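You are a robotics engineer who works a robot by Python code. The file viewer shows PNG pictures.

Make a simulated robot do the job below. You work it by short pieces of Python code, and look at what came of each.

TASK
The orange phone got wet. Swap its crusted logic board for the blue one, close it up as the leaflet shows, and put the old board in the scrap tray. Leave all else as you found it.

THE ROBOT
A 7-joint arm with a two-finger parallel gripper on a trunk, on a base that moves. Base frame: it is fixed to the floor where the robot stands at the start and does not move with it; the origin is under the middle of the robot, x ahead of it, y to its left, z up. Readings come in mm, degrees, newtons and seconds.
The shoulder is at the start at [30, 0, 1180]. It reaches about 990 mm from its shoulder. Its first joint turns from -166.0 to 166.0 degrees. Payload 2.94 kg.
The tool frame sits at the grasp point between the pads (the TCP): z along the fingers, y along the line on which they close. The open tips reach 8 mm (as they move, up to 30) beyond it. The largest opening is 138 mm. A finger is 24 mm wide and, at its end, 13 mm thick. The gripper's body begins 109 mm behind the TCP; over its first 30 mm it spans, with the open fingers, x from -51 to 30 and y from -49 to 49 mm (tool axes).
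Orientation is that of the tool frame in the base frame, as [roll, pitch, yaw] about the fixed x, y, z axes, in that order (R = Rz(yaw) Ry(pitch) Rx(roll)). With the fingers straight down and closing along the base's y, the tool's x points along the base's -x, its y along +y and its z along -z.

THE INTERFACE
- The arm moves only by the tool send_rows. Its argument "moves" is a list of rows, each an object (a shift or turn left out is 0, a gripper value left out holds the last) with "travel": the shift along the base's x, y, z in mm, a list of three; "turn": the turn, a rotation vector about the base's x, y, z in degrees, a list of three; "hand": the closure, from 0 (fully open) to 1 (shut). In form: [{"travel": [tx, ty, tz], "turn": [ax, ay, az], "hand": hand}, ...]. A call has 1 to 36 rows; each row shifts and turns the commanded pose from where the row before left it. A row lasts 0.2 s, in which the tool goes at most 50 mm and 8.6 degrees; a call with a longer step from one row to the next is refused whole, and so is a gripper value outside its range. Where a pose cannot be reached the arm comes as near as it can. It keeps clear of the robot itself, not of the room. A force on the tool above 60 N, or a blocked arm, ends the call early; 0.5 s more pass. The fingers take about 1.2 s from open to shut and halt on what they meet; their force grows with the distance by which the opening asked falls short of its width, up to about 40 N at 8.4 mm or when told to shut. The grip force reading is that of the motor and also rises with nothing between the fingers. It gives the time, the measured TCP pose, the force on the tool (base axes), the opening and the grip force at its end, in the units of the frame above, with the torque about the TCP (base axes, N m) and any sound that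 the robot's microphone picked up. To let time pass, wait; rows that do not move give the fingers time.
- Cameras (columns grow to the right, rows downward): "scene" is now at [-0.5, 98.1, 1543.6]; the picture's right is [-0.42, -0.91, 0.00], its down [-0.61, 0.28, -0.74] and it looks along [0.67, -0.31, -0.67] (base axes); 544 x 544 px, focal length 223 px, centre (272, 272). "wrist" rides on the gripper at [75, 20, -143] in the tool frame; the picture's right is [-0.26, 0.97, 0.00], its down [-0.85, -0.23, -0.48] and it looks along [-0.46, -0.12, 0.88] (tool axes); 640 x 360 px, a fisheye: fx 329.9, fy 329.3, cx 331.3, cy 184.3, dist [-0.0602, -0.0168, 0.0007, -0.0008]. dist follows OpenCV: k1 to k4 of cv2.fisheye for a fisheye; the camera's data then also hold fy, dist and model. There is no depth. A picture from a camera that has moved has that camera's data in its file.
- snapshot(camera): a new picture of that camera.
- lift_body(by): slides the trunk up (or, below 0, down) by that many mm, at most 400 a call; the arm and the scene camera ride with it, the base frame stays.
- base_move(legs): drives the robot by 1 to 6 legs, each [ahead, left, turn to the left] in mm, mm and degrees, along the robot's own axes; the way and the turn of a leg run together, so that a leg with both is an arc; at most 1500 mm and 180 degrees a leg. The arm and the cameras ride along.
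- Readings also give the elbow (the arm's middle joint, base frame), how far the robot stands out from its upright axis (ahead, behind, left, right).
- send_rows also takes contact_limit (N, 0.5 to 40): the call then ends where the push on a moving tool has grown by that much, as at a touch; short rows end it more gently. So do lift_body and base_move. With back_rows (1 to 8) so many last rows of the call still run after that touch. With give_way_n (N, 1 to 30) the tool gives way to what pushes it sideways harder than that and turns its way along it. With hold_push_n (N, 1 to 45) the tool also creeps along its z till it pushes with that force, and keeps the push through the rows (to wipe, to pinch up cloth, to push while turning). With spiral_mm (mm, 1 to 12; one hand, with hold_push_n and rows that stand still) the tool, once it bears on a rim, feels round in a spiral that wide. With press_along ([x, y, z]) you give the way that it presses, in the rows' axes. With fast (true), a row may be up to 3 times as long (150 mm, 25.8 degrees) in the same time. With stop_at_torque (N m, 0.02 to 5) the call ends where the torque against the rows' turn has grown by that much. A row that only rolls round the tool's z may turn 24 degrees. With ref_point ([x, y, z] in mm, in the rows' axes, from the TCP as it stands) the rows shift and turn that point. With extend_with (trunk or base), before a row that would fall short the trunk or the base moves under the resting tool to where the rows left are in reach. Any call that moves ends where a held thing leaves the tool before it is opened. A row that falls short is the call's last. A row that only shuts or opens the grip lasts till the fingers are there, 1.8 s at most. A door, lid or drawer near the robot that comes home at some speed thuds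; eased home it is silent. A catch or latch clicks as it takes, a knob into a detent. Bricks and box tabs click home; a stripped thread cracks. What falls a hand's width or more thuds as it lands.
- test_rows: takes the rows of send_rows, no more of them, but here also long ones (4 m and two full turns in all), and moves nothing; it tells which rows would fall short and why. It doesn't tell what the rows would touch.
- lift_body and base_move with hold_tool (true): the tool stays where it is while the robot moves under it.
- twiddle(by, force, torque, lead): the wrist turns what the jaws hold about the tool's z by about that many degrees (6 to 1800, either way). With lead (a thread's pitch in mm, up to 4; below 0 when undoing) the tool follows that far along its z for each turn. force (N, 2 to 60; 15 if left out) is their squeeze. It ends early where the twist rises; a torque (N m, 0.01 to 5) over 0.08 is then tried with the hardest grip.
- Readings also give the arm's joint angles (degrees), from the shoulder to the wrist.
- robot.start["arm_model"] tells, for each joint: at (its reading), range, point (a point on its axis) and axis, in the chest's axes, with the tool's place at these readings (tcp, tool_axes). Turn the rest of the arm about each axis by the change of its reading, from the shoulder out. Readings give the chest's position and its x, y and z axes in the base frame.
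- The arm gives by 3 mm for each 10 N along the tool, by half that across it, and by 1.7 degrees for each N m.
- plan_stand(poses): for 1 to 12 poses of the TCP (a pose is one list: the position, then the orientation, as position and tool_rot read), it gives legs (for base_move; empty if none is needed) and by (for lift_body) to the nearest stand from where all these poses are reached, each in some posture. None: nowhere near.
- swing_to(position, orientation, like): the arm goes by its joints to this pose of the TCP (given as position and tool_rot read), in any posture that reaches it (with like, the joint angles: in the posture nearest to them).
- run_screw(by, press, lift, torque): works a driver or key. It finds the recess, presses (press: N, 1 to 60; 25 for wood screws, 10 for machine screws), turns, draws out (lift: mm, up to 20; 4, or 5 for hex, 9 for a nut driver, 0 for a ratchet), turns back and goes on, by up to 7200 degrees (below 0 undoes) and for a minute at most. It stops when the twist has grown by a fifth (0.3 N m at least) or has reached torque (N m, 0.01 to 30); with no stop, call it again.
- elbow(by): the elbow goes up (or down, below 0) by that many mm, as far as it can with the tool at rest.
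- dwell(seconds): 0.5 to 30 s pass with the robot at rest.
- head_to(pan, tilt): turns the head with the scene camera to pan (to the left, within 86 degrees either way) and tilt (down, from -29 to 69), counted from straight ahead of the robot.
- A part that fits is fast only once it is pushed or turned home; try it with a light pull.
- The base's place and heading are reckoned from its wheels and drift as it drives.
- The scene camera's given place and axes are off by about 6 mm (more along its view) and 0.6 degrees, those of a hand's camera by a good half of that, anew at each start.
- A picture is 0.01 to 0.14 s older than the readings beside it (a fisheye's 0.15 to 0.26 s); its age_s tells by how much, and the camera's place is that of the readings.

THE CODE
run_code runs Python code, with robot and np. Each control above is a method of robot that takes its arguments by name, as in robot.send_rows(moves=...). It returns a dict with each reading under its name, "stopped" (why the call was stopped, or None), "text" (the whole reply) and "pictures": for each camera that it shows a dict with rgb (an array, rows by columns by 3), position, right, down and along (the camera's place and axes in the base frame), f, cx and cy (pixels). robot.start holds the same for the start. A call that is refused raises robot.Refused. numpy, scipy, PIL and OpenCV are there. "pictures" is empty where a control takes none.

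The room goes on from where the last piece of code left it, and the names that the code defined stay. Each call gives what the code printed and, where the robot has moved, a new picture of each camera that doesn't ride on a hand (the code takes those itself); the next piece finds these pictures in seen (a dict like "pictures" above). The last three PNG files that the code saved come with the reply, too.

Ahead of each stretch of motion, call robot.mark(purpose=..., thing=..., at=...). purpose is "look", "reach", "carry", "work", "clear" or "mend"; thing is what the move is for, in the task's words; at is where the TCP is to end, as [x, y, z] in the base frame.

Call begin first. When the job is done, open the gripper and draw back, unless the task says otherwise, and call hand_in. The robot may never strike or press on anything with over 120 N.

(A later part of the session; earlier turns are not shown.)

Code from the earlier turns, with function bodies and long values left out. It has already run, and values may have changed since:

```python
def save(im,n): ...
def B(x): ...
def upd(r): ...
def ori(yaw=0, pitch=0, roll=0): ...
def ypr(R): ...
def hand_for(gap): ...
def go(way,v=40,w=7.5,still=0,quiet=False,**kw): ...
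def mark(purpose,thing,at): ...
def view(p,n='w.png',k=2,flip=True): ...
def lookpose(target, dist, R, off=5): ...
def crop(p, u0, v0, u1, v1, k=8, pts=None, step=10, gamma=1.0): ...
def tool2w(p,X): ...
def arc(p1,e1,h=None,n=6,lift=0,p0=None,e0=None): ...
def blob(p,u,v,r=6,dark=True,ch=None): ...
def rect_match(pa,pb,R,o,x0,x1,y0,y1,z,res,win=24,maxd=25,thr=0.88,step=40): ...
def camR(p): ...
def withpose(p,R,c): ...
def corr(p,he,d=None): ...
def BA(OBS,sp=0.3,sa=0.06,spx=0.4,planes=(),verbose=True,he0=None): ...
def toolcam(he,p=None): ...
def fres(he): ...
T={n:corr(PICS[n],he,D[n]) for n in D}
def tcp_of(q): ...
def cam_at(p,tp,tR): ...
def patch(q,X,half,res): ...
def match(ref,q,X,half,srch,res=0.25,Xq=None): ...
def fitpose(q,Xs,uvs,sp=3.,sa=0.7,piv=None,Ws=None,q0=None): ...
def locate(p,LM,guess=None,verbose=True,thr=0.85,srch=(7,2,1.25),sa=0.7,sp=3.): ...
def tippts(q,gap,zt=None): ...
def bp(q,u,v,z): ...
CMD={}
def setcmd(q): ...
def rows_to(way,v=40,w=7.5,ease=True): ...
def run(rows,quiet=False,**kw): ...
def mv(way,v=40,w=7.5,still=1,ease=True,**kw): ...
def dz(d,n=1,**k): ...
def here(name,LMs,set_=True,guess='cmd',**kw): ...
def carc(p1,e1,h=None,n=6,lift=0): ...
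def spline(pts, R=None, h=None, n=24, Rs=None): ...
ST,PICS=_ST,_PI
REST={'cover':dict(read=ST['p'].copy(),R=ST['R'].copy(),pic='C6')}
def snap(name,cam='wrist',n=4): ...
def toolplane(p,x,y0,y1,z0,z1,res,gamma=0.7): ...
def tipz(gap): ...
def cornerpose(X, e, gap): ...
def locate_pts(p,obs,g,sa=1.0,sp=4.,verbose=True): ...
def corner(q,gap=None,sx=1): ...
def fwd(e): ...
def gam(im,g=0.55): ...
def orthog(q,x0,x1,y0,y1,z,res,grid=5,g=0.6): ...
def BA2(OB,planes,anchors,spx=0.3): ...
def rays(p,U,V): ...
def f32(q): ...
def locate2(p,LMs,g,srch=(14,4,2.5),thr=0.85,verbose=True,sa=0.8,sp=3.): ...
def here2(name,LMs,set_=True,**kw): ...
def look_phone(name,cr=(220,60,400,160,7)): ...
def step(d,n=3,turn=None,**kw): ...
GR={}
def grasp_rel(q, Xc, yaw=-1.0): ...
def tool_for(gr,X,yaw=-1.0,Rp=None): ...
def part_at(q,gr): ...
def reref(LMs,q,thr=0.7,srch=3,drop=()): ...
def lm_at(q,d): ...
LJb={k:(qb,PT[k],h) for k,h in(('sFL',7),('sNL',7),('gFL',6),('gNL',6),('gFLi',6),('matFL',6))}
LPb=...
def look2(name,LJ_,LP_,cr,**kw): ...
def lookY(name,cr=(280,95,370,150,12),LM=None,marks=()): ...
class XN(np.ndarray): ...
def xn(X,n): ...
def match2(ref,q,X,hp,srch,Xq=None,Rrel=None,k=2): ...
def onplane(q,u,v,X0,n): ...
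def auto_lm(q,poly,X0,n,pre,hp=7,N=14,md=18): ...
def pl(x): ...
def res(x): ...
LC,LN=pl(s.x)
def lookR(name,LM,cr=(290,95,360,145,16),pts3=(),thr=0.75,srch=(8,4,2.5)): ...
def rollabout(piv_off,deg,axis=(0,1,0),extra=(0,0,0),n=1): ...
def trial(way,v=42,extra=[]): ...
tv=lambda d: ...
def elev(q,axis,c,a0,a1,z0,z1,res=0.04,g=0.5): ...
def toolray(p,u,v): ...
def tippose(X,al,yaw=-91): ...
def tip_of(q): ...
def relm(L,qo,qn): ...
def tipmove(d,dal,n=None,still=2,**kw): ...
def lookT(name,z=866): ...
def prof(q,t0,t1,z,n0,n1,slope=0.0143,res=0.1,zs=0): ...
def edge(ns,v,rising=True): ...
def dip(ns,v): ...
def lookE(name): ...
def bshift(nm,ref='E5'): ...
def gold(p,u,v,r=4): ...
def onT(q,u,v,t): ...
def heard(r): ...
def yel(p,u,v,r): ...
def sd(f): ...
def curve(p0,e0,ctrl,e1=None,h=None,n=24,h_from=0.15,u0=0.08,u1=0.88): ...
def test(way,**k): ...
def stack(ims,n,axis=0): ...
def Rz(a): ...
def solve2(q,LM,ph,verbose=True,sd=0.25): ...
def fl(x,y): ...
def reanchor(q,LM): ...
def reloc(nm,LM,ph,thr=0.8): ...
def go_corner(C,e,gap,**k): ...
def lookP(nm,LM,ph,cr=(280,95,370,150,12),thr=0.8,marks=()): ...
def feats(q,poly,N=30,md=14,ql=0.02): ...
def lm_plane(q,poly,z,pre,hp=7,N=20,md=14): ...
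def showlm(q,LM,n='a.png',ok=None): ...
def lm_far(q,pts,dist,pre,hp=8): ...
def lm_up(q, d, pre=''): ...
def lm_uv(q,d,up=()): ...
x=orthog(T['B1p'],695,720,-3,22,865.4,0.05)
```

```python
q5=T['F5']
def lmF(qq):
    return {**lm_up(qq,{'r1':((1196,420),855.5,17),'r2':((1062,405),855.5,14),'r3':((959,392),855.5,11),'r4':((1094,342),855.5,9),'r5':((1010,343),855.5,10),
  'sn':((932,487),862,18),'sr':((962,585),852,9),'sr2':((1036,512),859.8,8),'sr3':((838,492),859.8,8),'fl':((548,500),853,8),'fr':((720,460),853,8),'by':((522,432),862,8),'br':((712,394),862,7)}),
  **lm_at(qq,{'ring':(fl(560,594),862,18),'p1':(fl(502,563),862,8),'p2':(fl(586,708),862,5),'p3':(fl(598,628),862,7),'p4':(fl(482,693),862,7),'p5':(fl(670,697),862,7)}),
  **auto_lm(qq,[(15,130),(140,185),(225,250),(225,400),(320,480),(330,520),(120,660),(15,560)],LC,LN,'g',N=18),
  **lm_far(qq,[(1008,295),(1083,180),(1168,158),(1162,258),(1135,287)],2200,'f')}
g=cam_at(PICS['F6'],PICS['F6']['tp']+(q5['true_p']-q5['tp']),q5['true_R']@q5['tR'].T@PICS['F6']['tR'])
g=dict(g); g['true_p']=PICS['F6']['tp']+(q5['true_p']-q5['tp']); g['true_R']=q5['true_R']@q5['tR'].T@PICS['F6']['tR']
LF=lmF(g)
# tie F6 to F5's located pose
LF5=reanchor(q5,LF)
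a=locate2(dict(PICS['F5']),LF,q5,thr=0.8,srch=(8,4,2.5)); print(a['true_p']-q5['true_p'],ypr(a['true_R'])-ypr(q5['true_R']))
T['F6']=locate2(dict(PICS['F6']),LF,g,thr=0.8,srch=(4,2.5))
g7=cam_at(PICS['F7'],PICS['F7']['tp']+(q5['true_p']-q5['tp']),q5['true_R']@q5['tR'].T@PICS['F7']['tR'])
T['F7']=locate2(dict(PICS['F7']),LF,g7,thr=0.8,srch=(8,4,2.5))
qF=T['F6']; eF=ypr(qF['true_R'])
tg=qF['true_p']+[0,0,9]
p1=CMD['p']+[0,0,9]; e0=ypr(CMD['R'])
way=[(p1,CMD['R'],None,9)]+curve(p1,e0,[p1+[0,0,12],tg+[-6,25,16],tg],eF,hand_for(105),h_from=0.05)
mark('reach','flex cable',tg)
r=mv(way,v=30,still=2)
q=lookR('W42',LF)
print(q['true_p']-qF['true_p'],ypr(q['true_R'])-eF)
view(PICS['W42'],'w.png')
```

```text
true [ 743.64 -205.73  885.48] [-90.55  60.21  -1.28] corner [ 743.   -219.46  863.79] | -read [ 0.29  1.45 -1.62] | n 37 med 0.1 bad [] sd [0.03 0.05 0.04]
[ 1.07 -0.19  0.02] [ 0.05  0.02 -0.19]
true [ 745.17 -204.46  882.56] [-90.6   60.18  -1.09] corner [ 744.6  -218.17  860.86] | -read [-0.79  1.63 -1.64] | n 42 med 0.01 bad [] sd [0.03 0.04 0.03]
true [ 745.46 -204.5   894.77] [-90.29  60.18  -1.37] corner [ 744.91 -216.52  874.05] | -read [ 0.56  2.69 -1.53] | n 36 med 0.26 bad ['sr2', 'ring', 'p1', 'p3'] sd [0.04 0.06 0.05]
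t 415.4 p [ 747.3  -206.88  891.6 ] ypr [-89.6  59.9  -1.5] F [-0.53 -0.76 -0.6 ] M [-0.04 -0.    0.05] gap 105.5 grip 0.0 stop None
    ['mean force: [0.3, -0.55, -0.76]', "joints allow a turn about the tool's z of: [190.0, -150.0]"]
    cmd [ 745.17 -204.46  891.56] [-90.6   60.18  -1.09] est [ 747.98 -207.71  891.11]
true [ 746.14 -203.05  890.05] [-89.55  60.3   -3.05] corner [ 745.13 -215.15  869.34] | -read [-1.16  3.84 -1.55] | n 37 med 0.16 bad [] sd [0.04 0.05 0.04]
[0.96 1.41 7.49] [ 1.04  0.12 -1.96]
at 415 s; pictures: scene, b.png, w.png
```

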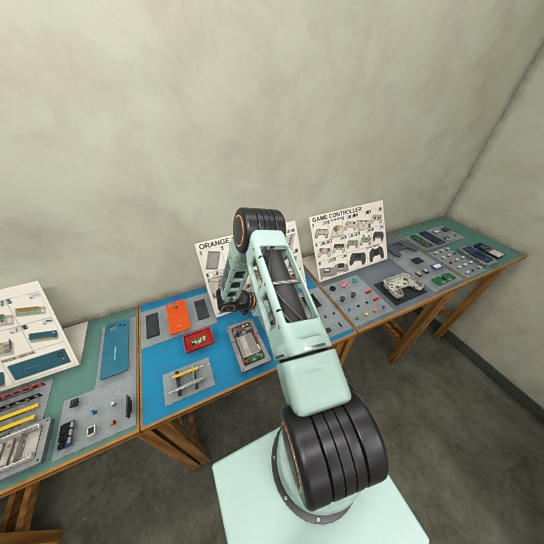

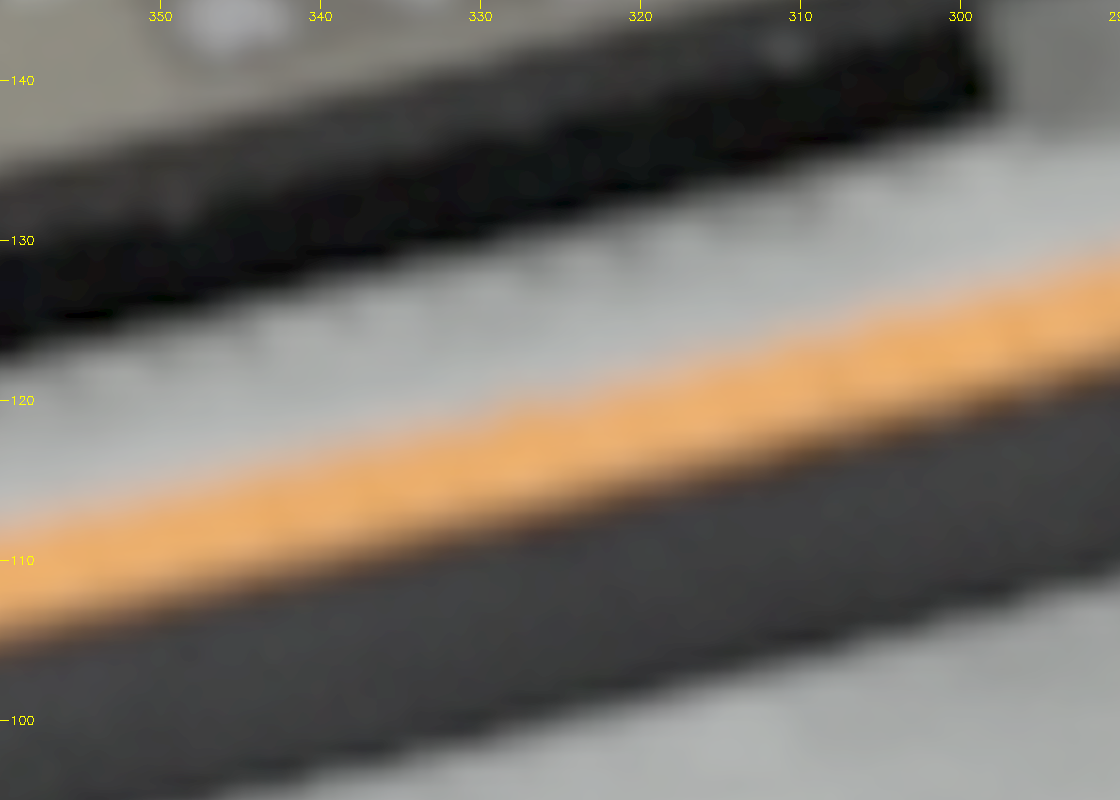

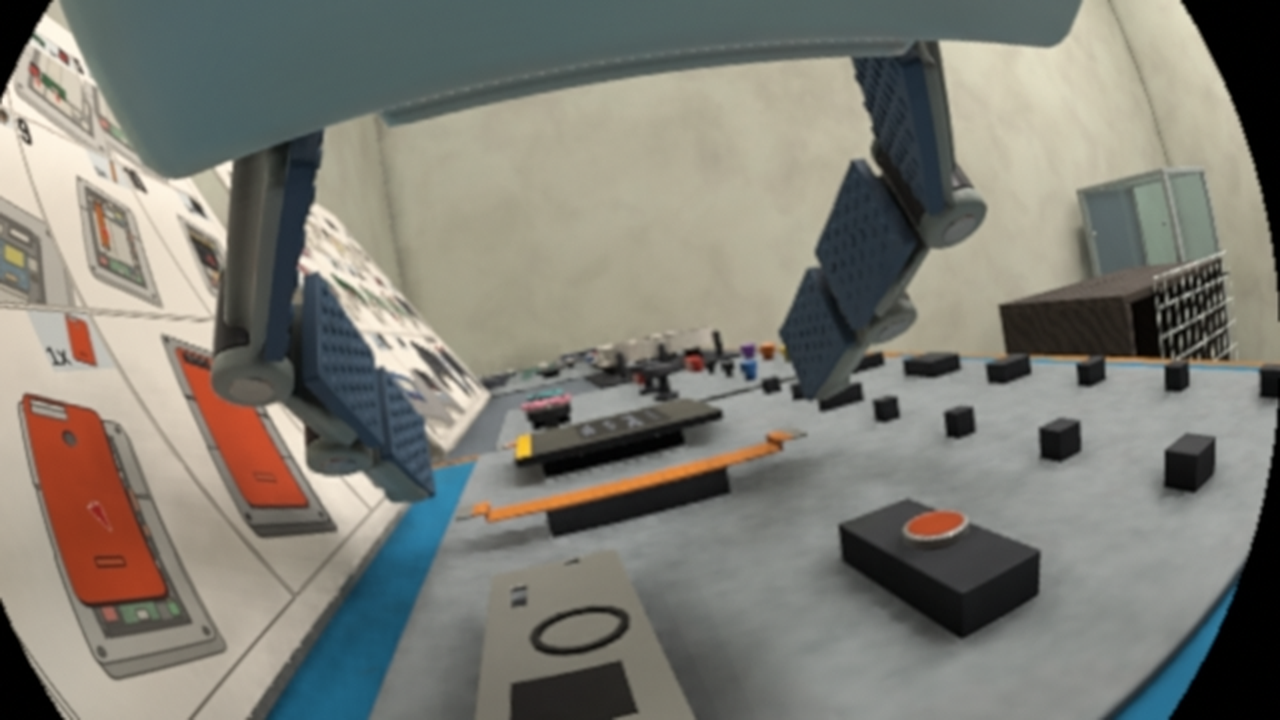

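```python
setcmd(q)
tg=qF['true_p'].copy(); RF=ori(eF[0]-0.1,eF[1],eF[2]-0.1)
mark('reach','flex cable',tg)
r=mv([(tg+[0,0.2,4],RF,None),(tg+[0,0.,0.5],RF,None)],v=4,still=2,contact_limit=4)
q=lookR('W43',LF)
print(q['true_p']-qF['true_p'],ypr(q['true_R'])-eF)
def ends(names,n='b.png'):
    A=[np.concatenate([crop(PICS[k],388,102,432,128,13,gamma=0.6),crop(PICS[k],226,144,270,170,13,gamma=0.6)],1) for k in names]
    stack(A,n)
ends(['F4','F6','W43'])
```

```text
t 416.6 p [ 744.66 -207.05  884.5 ] ypr [-90.4  59.7  -0. ] F [ 0.05 -0.19 -0.2 ] M [ 0.02 -0.    0.02] gap 105.5 grip 0.1 stop None
    ['mean force: [0.07, 0.2, 0.2]', "joints allow a turn about the tool's z of: [190.0, -150.0]"]
    cmd [ 745.17 -204.46  883.06] [-90.7   60.18  -1.19] est [ 743.5  -203.21  882.95]
true [ 744.13 -204.29  882.77] [-90.48  59.97  -1.3 ] corner [ 743.56 -216.28  861.98] | -read [-0.53  2.76 -1.73] | n 38 med 0.05 bad [] sd [0.03 0.05 0.03]
[-1.04  0.16  0.21] [ 0.11 -0.21 -0.21]
at 417 s; pictures: scene, b.png
```

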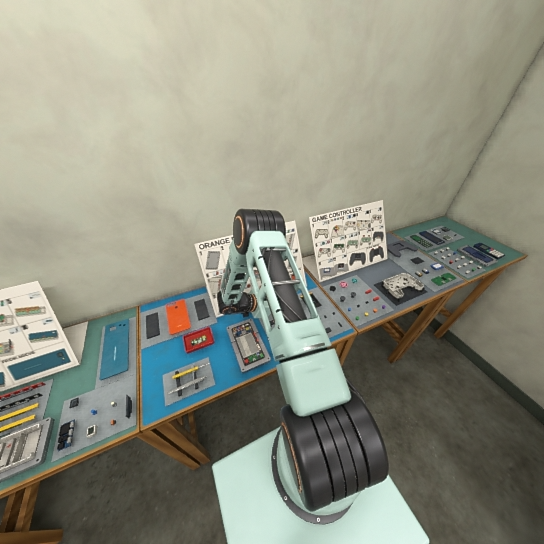

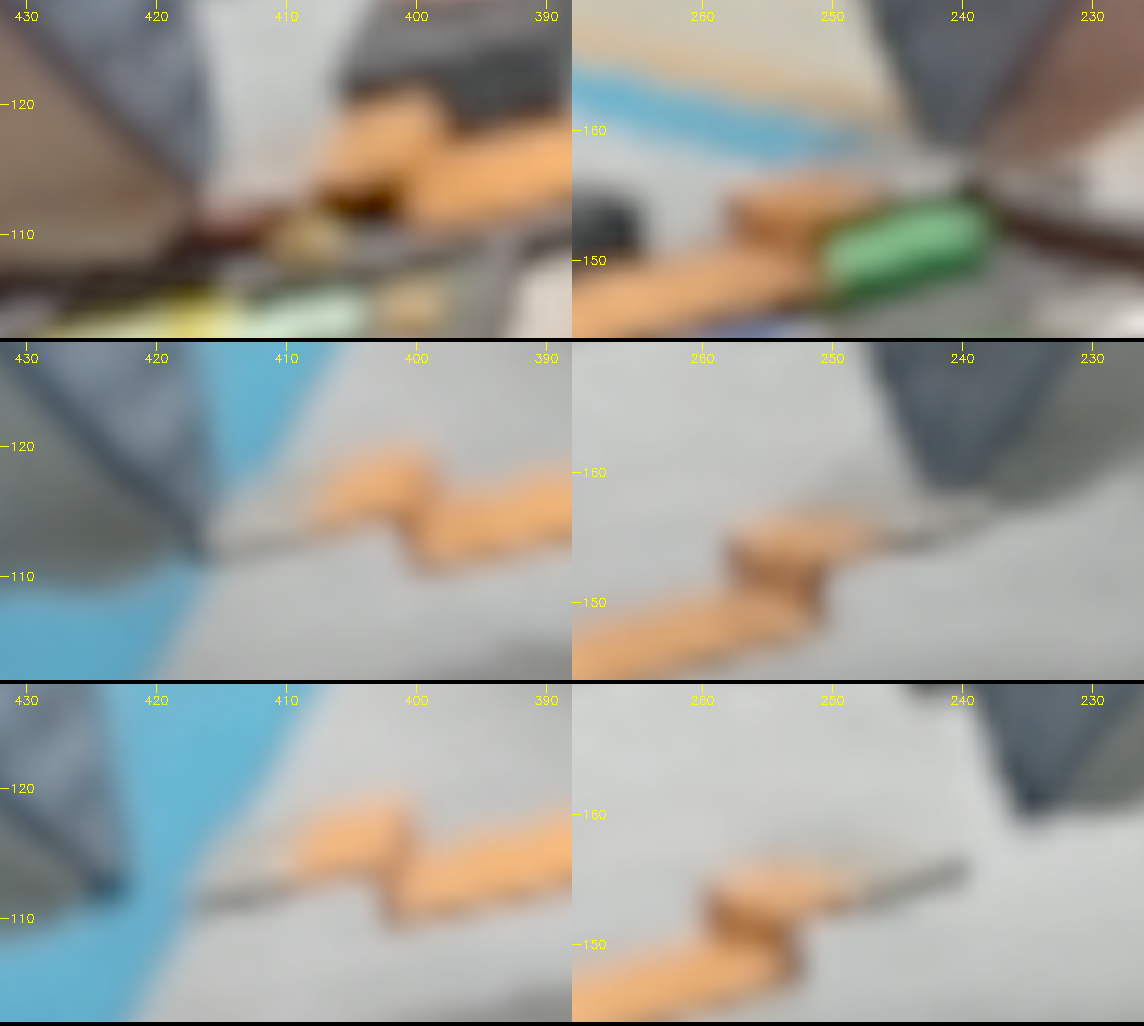

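```python
setcmd(q)
e=ypr(CMD['R'])
r=mv([(CMD['p']+[0.7,0,-1.1],ori(e[0],e[1],e[2]+0.7),None)],v=2,still=2)
q=lookR('W44',LF)
print(q['true_p']-qF['true_p'],ypr(q['true_R'])-eF)
ends(['F6','W44'])
```

```text
t 417.3 p [ 745.24 -207.31  884.4 ] ypr [-90.8  59.9   0.9] F [-0.29  0.34  0.3 ] M [-0.01  0.04  0.01] gap 105.5 grip 0.0 stop None
    ['mean force: [-0.47, -0.21, 0.08]', "joints allow a turn about the tool's z of: [190.0, -150.0]"]
    cmd [ 744.83 -204.29  881.67] [-90.48  59.97  -0.6 ] est [ 744.71 -204.55  882.67]
true [ 744.86 -204.24  882.05] [-90.67  60.15  -0.56] corner [ 744.52 -216.3   861.29] | -read [-0.38  3.07 -2.35] | n 40 med 0.06 bad [] sd [0.03 0.05 0.03]
[-0.31  0.22 -0.51] [-0.07 -0.03  0.54]
at 417 s; pictures: scene, b.png
```

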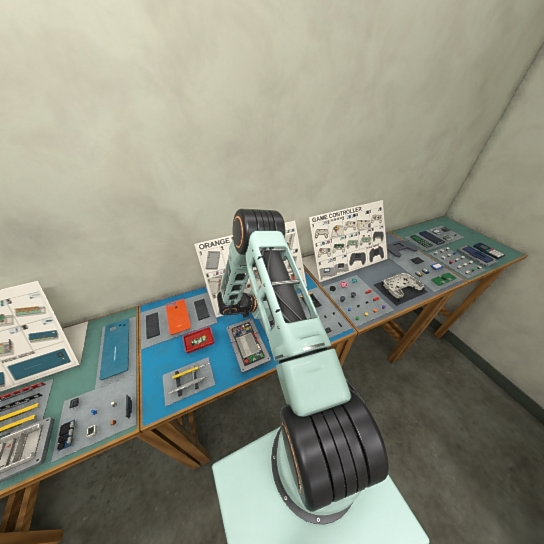

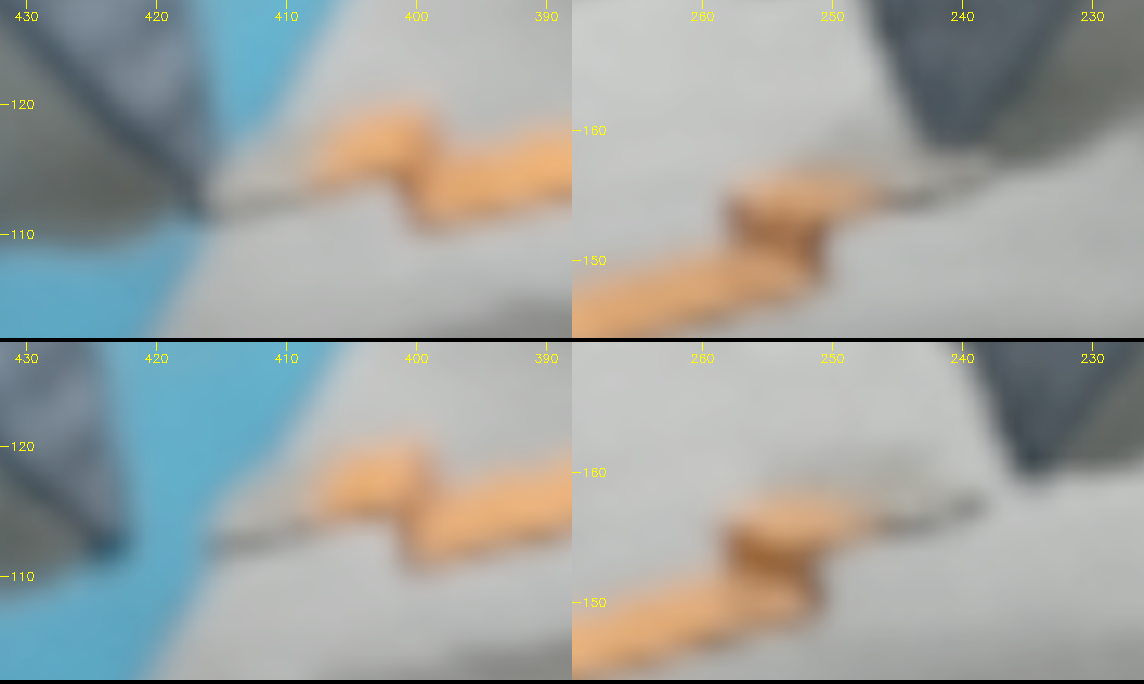

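```python
r=run([{'hand':hand_for(95.5)},{},{}])
q=lookR('W45',LF)
print(q['true_p']-qF['true_p'],ypr(q['true_R'])-eF)
ends(['F3','F4','W45'])
```

```text
t 418.3 p [ 744.72 -205.69  883.6 ] ypr [-90.8  59.9   0.9] F [-0.77 -0.2   0.4 ] M [ 0.02 -0.    0.  ] gap 98.5 grip 10.8 stop None
    ['mean force: [0.01, 0.09, -0.12]', "joints allow a turn about the tool's z of: [190.0, -150.0]"]
    cmd [ 744.83 -204.29  881.67] [-90.48  59.97  -0.6 ] est [ 744.19 -202.93  881.87]
true [ 745.03 -204.3   882.21] [-90.68  60.15  -0.51] corner [ 744.67 -217.99  860.52] | -read [ 0.31  1.39 -1.39] | n 42 med 0.05 bad [] sd [0.03 0.05 0.03]
[-0.14  0.16 -0.35] [-0.08 -0.03  0.58]
at 418 s; pictures: scene, b.png
```

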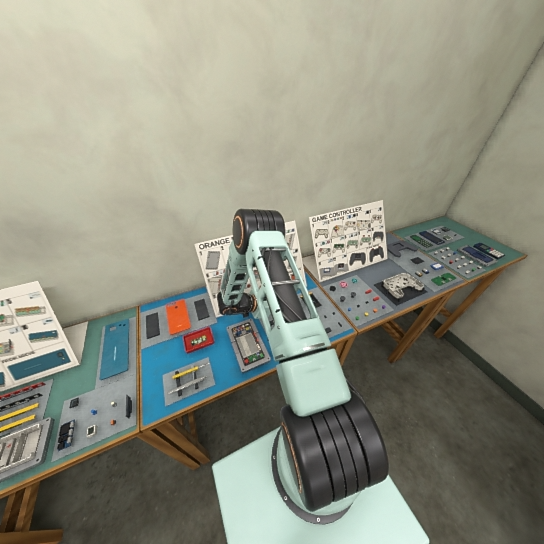

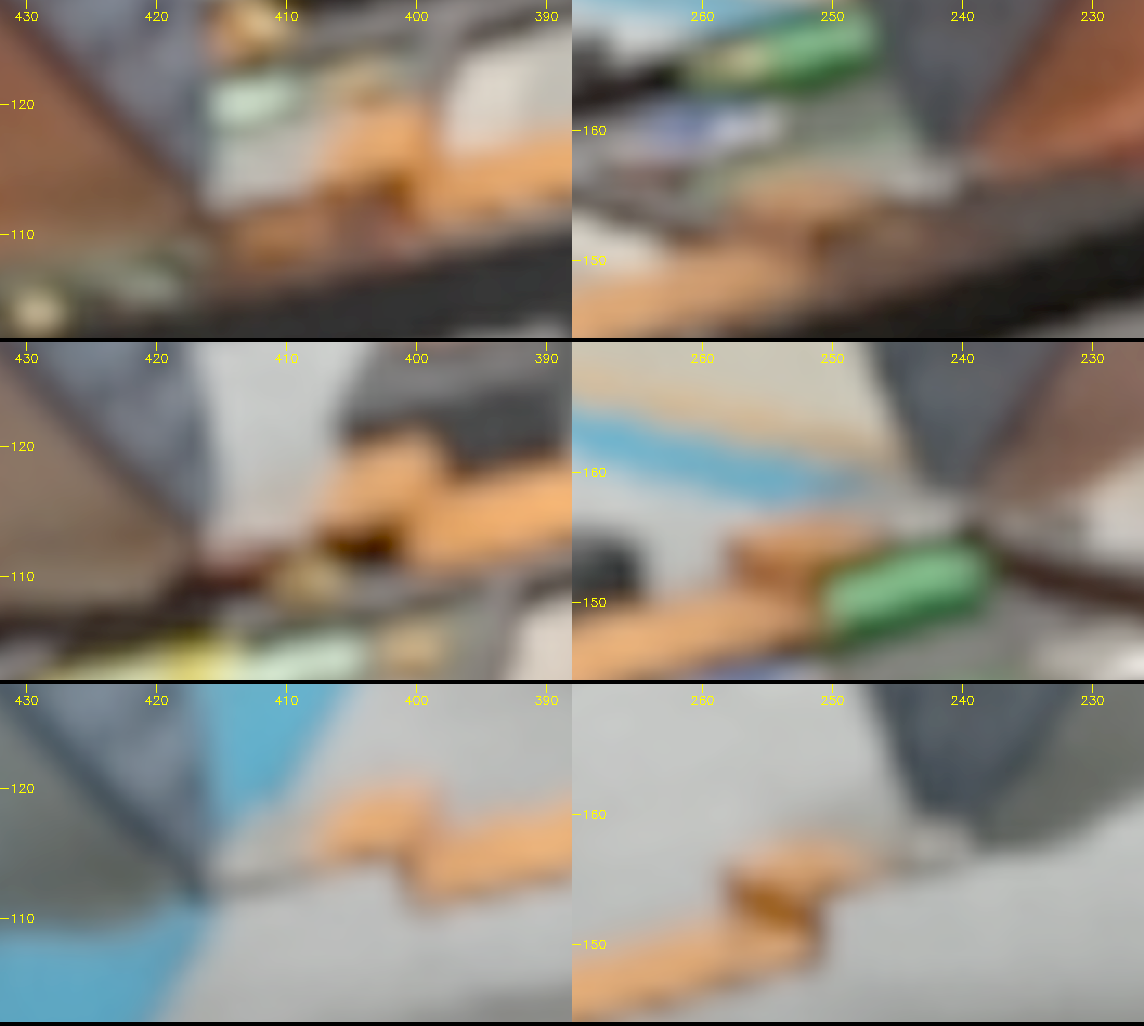

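```python
q3=T['F3']
LP3=lm_uv(q3,{'c1':(fl(320,583),865,6)}); 
view(PICS['F3'],'a.png'); showlm(q3,{**LJb,**LPb},'b.png')
save(crop(PICS['F3'],180,70,500,175,4,gamma=0.6),'c.png')
```

```text
at 418 s; pictures: a.png, b.png, c.png
```

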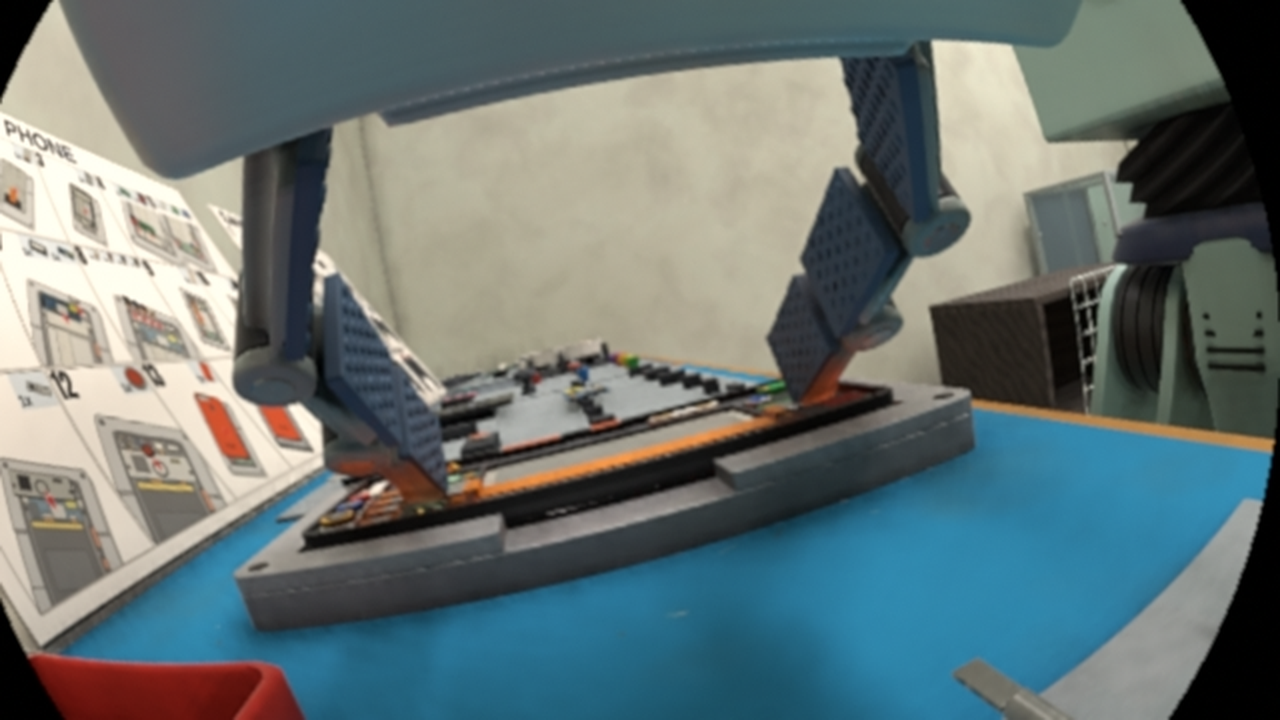

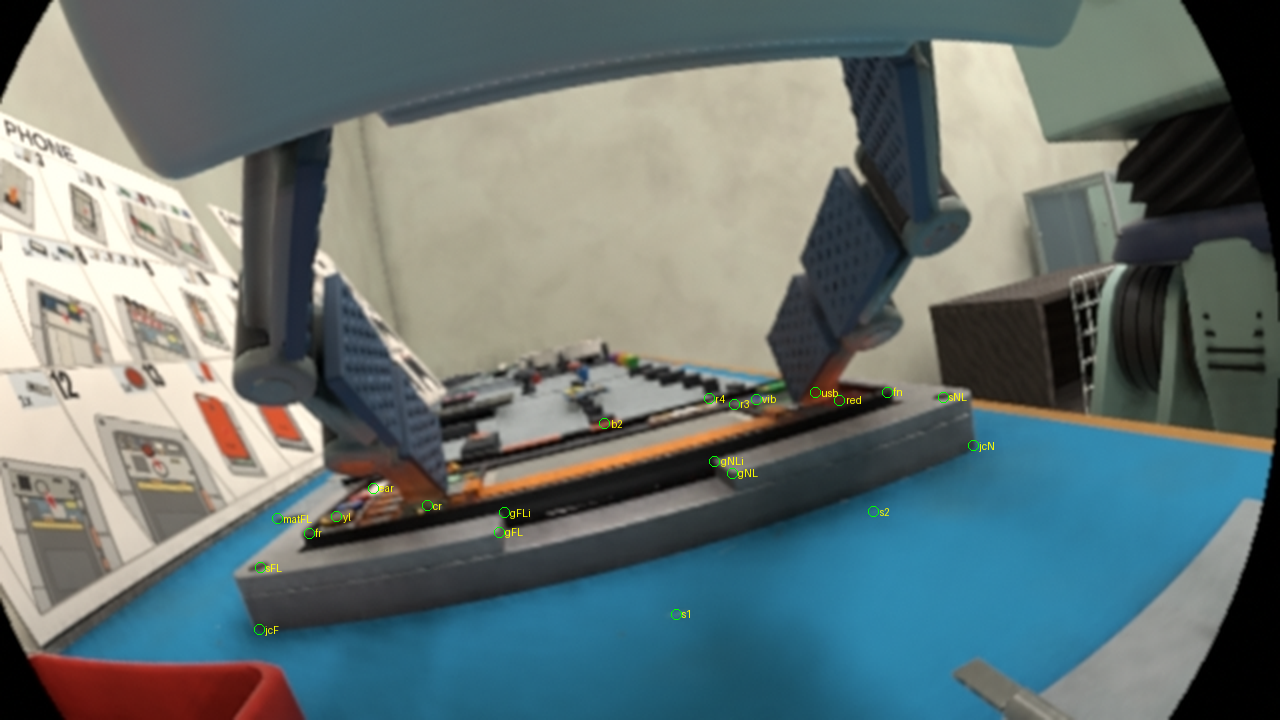

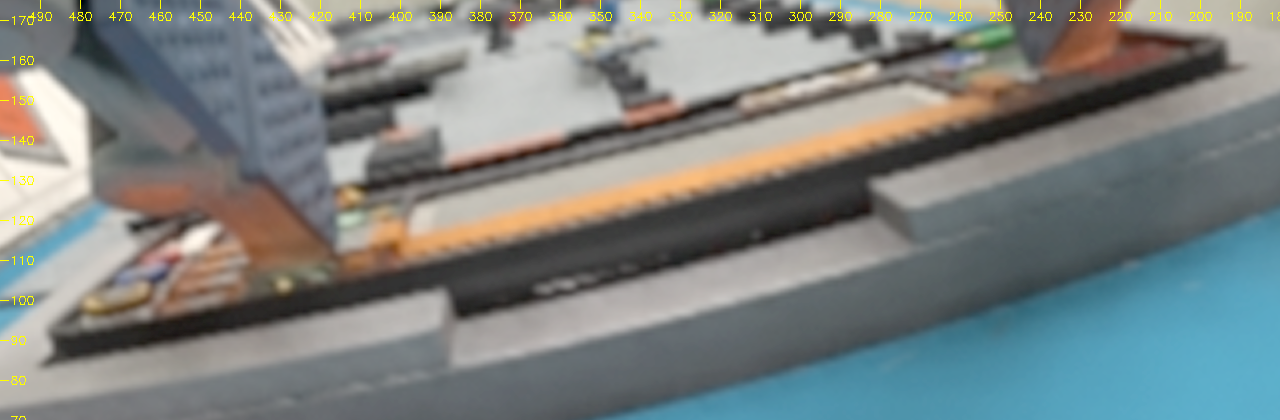

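```python
LF3={**reanchor(q3,{k:v for k,v in LJb.items() if k not in('r3','r4','s2')}),**auto_lm(q3,[(10,140),(190,195),(225,260),(225,410),(310,440),(300,470),(45,620),(10,560)],LC,LN,'g',N=18),**lm_far(q3,[(933,308),(1027,195),(1075,280),(1042,305)],2200,'f')}
LP3={**lm_uv(q3,{'fr':((485.5,91.5),866.8,5),'fn':((196,162),866.8,4),'yl':((471,100),868.3,7),'ear':((451,115),866.8,6),'bt1':((361,139.5),867.3,4),'bt2':((337,146.5),867.3,7),'sim1':((313,149),866,4),'sim2':((283,157),866,4),'vib':((261,160),865.3,4),'pin':((413,126),865,3),'bl':((463,107),868.3,5)})}
for k,v in LP3.items(): print(k,np.array(v[1]))
L3={**LF3,**LP3}
for nm in ['F2','F3','F4']:
    print(nm,end=' '); o=reloc(nm,L3,LP3)
setcmd(T['W45'])
e3=ypr(q3['true_R']); eFp=[e3[0],60.1,e3[2]+0.45]
CF=corner(q3)+[0,0.16,-1.65]
tg=cornerpose(CF+[0,0,7.5],eFp,98.5)
p1=CMD['p']+[0,0,8]; e0=ypr(CMD['R'])
eC=[eFp[0]+0.3,eFp[1],eFp[2]-1.2]
way=[(p1,CMD['R'],None,6)]+curve(p1,e0,[p1+[0,0,22],tg+[8,-20,22],tg+[0,0,8],tg],eC,None)
mark('carry','flex cable',tg)
r=mv(way,v=28,still=2)
o=lookP('W46',L3,LP3); print(corner(o)-CF, ypr(o['true_R'])-eFp)
ends(['W45','W46']); view(PICS['W46'],'w.png')
```

```text
fr [743.31  31.79 866.8 ]
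fn [595.53  36.47 866.8 ]
yl [736.45  25.38 868.3 ]
ear [734.86 -14.48 866.8 ]
bt1 [676.71 -26.37 867.3 ]
bt2 [660.41 -30.83 867.3 ]
sim1 [645.62 -24.94 866.  ]
sim2 [624.98 -25.57 866.  ]
vib [611.96 -18.72 865.3 ]
pin [712.64 -35.21 865.  ]
bl [735.71  11.21 868.3 ]
F2 phone-frame TCP [659.29  18.76 893.33] [-90.94  59.55   0.04] corner [659.1    6.52 872.22] shift [ 0.01 -0.02 -0.14] n 41 nph 10 med 0.19 big [('sFL', np.float64(0.5)), ('g17', np.float64(0.8)), ('f3', np.float64(0.5)), ('bt1', np.float64(0.7)), ('bt2', np.float64(0.8)), ('sim2', np.float64(0.5))]
F3 phone-frame TCP [660.15  22.17 886.56] [-90.92  59.98  -0.12] corner [659.88   8.52 864.81] shift [-0.    0.01 -0.01] n 43 nph 11 med 0.01 big []
F4 phone-frame TCP [660.06  22.25 898.11] [-90.7   59.94  -0.33] corner [659.76   8.62 876.35] shift [ 0.05  0.07 -0.08] n 37 nph 5 med 0.13 big [('gFL', np.float64(1.1)), ('g12', np.float64(1.2)), ('f2', np.float64(0.5)), ('f3', np.float64(0.5)), ('fn', np.float64(0.6)), ('pin', np.float64(0.7))]
t 421.3 p [660.45  20.31 894.3 ] ypr [-90.5  59.8   0.1] F [0.77 0.2  0.3 ] M [ 0.01 -0.02 -0.01] gap 98.5 grip 10.3 stop None
    ['mean force: [-0.44, -0.35, -0.47]', "joints allow a turn about the tool's z of: [210.0, -170.0]"]
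    cmd [659.97  22.37 892.37] [-90.63  60.1   -0.87] est [660.76  21.7  892.91]
phone-frame TCP [659.69  21.08 894.68] [-91.19  60.19   0.93] corner [659.77   7.37 873.  ] shift [0.5  0.55 0.06] n 34 nph 4 med 0.09 big [('gFL', np.float64(0.5))]
[-0.1  -1.33  9.83] [-0.26  0.09  0.6 ]
at 421 s; pictures: scene, b.png, w.png
```

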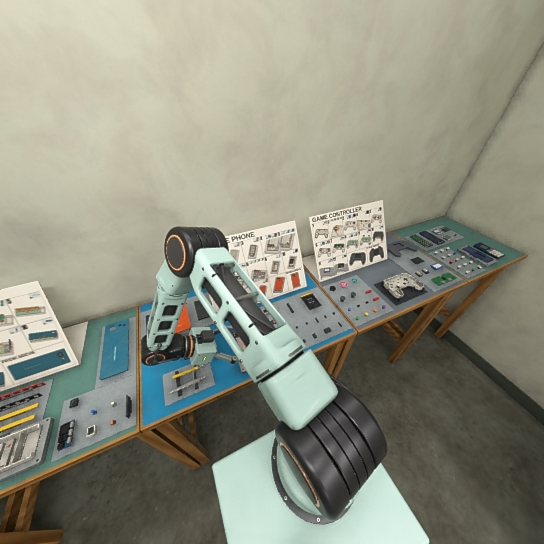

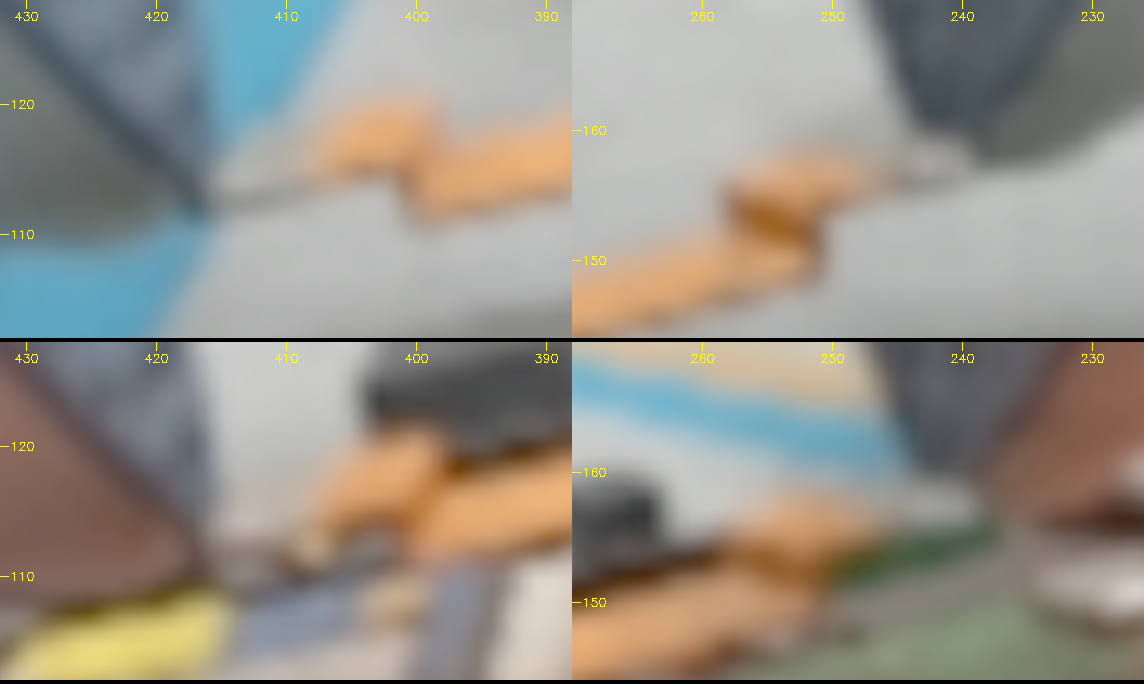

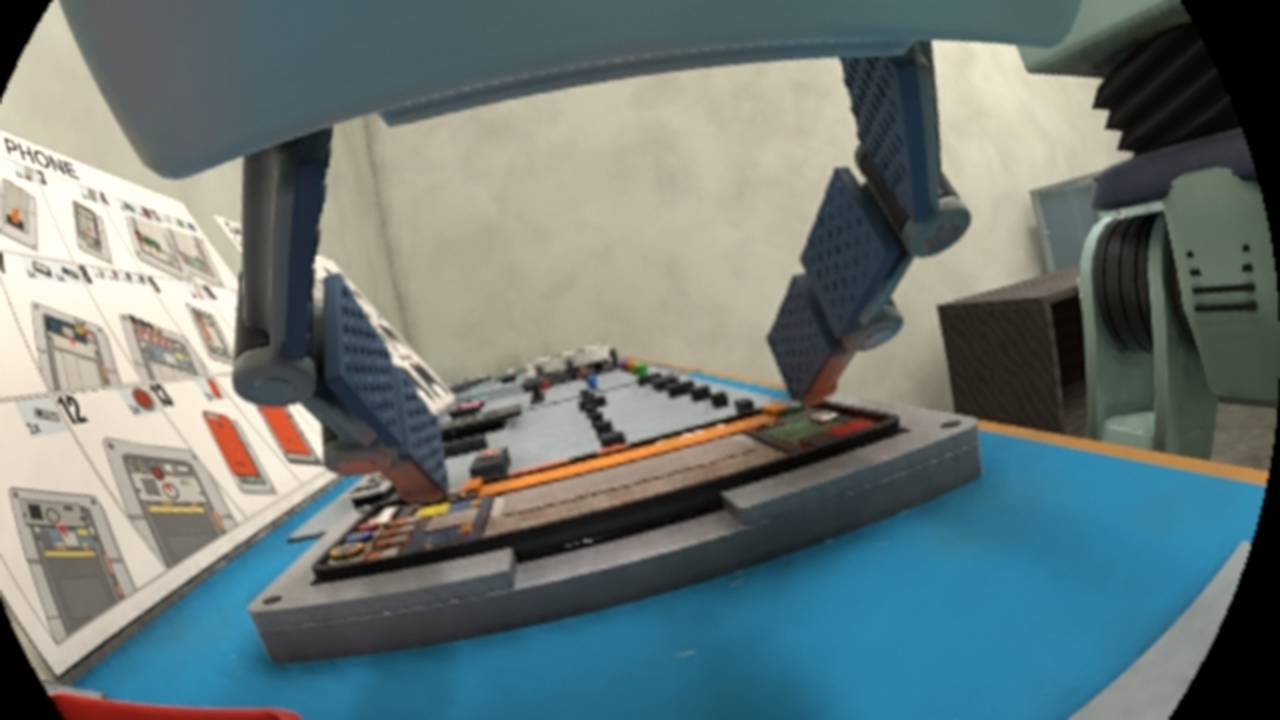

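```python
setcmd(o)
r=go_corner(CF+[0,-0.2,3.6],[eFp[0]-0.05,eFp[1],eFp[2]+0.1],98.5,v=3,still=2)
o=lookP('W47',L3,LP3); print(corner(o)-CF, ypr(o['true_R'])-eFp)
ends(['F3','W47'])
stack([crop(PICS[k],425,75,500,125,12,gamma=0.6) for k in ['F2','W46']],'a.png')
```

```text
t 422.5 p [659.    22.31 887.9 ] ypr [-90.5  59.8   0.2] F [0.48 0.13 1.  ] M [-0.02  0.03 -0.06] gap 98.5 grip 10.1 stop None
    ['mean force: [0.22, 0.24, 0.54]', "joints allow a turn about the tool's z of: [210.0, -170.0]"]
    cmd [659.94  22.17 888.47] [-90.98  60.1    0.43] est [658.24  23.08 888.28]
phone-frame TCP [659.87  22.24 886.78] [-90.96  59.97   0.2 ] corner [659.72   8.61 865.04] shift [ 0.19  0.53 -0.02] n 42 nph 11 med 0.08 big [('g12', np.float64(0.8)), ('bt2', np.float64(0.7))]
[-0.16 -0.09  1.87] [-0.03 -0.13 -0.13]
at 423 s; pictures: scene, b.png, a.png
```

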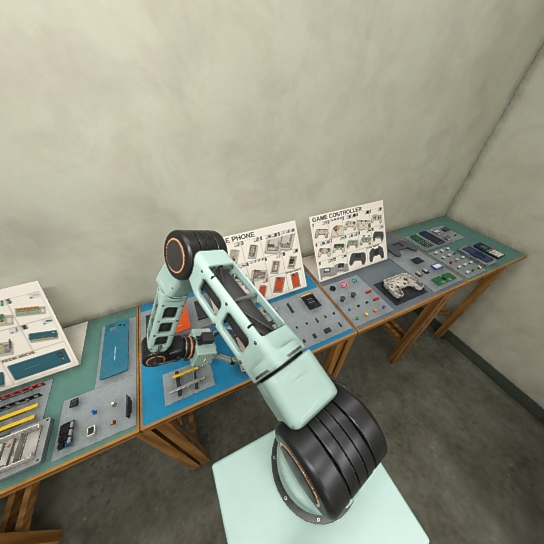

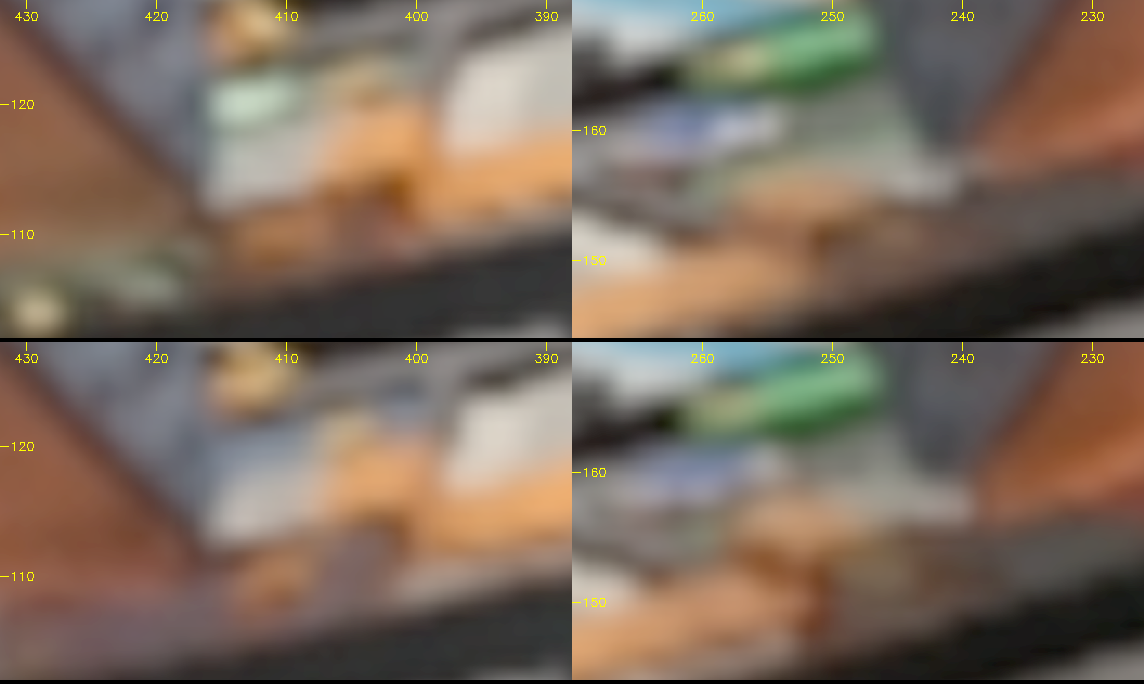

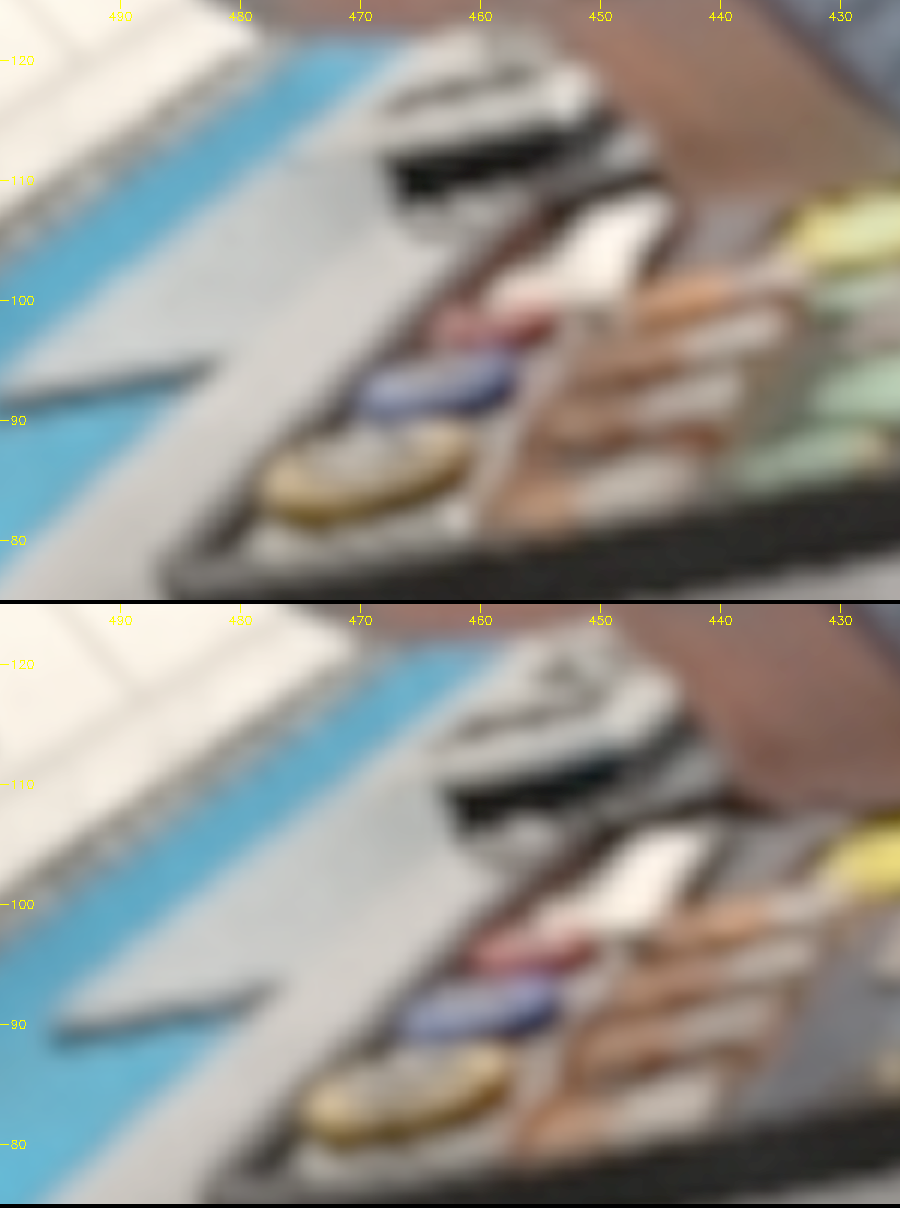

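```python
setcmd(o)
mark('work','flex cable',CMD['p']+[0,0,-2.5])
f,h,r=step([0.05,0.0,-2.4],n=3)
o=lookP('W48',L3,LP3); print(corner(o)-CF, ypr(o['true_R'])-eFp)
ends(['W47','W48'])
```

```text
cmd [659.92  22.24 884.38] F [ 0.22 -0.13  5.36] M [-0.07  0.06  0.03] gap 98.5 grip 10.9 [] 
phone-frame TCP [659.85  22.22 886.38] [-90.84  60.15   0.05] corner [659.66   8.53 864.69] shift [ 0.18  0.61 -0.02] n 42 nph 11 med 0.07 big [('sNL', np.float64(0.6)), ('g12', np.float64(0.8)), ('bt2', np.float64(0.5))]
[-0.21 -0.17  1.52] [ 0.09  0.05 -0.29]
at 424 s; pictures: scene, b.png
```

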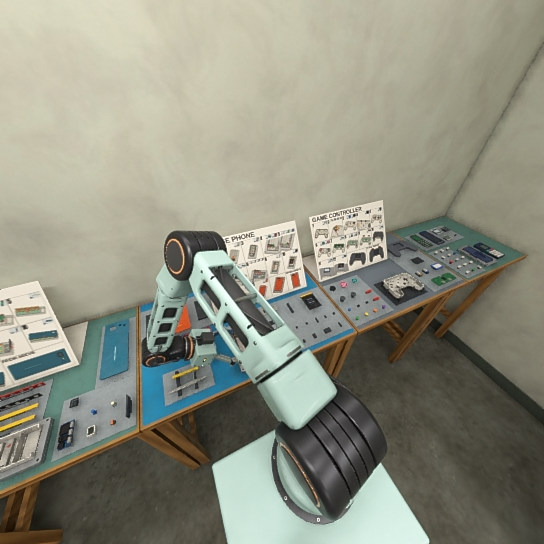

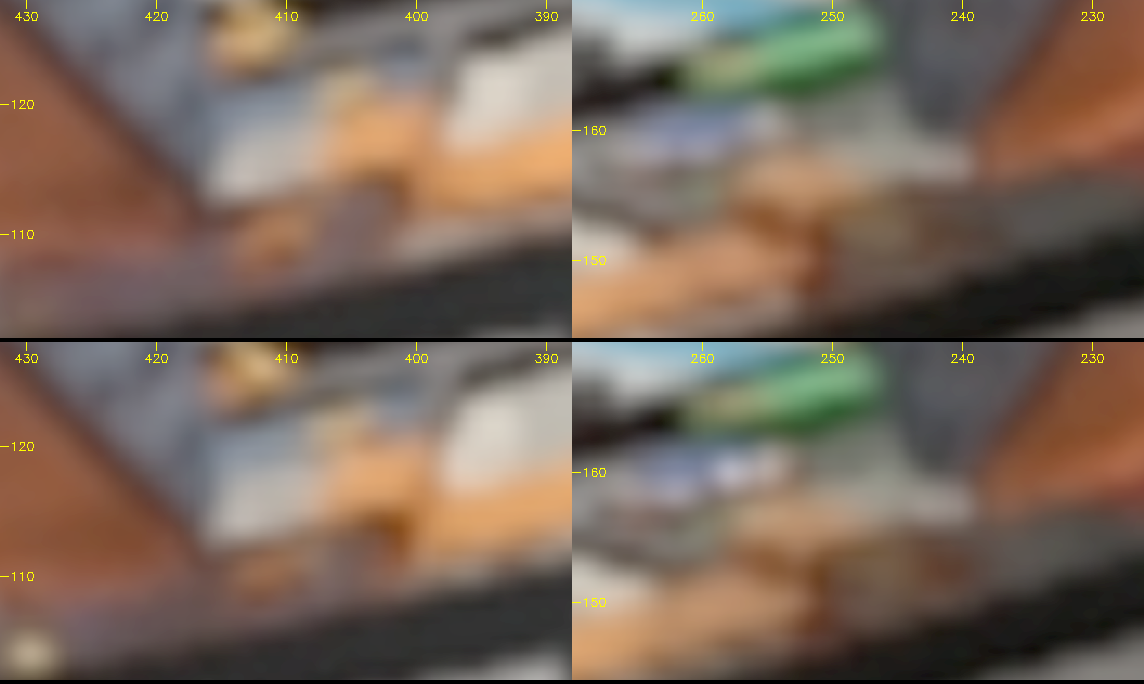

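```python
f,h,r=step([0.0,0.0,-1.6],n=2)
o=lookP('W49',L3,LP3); print(corner(o)-CF, ypr(o['true_R'])-eFp)
ends(['W48','W49'])
```

```text
cmd [659.92  22.24 882.78] F [-0.78 -0.34  8.75] M [-0.1   0.07  0.02] gap 98.5 grip 10.0 [] 
phone-frame TCP [659.87  22.24 886.18] [-90.86  60.3    0.06] corner [659.69   8.49 864.52] shift [ 0.16  0.74 -0.03] n 42 nph 11 med 0.09 big [('sNL', np.float64(0.5)), ('g12', np.float64(0.9)), ('bt2', np.float64(0.5))]
[-0.19 -0.21  1.36] [ 0.07  0.2  -0.27]
at 425 s; pictures: scene, b.png
```

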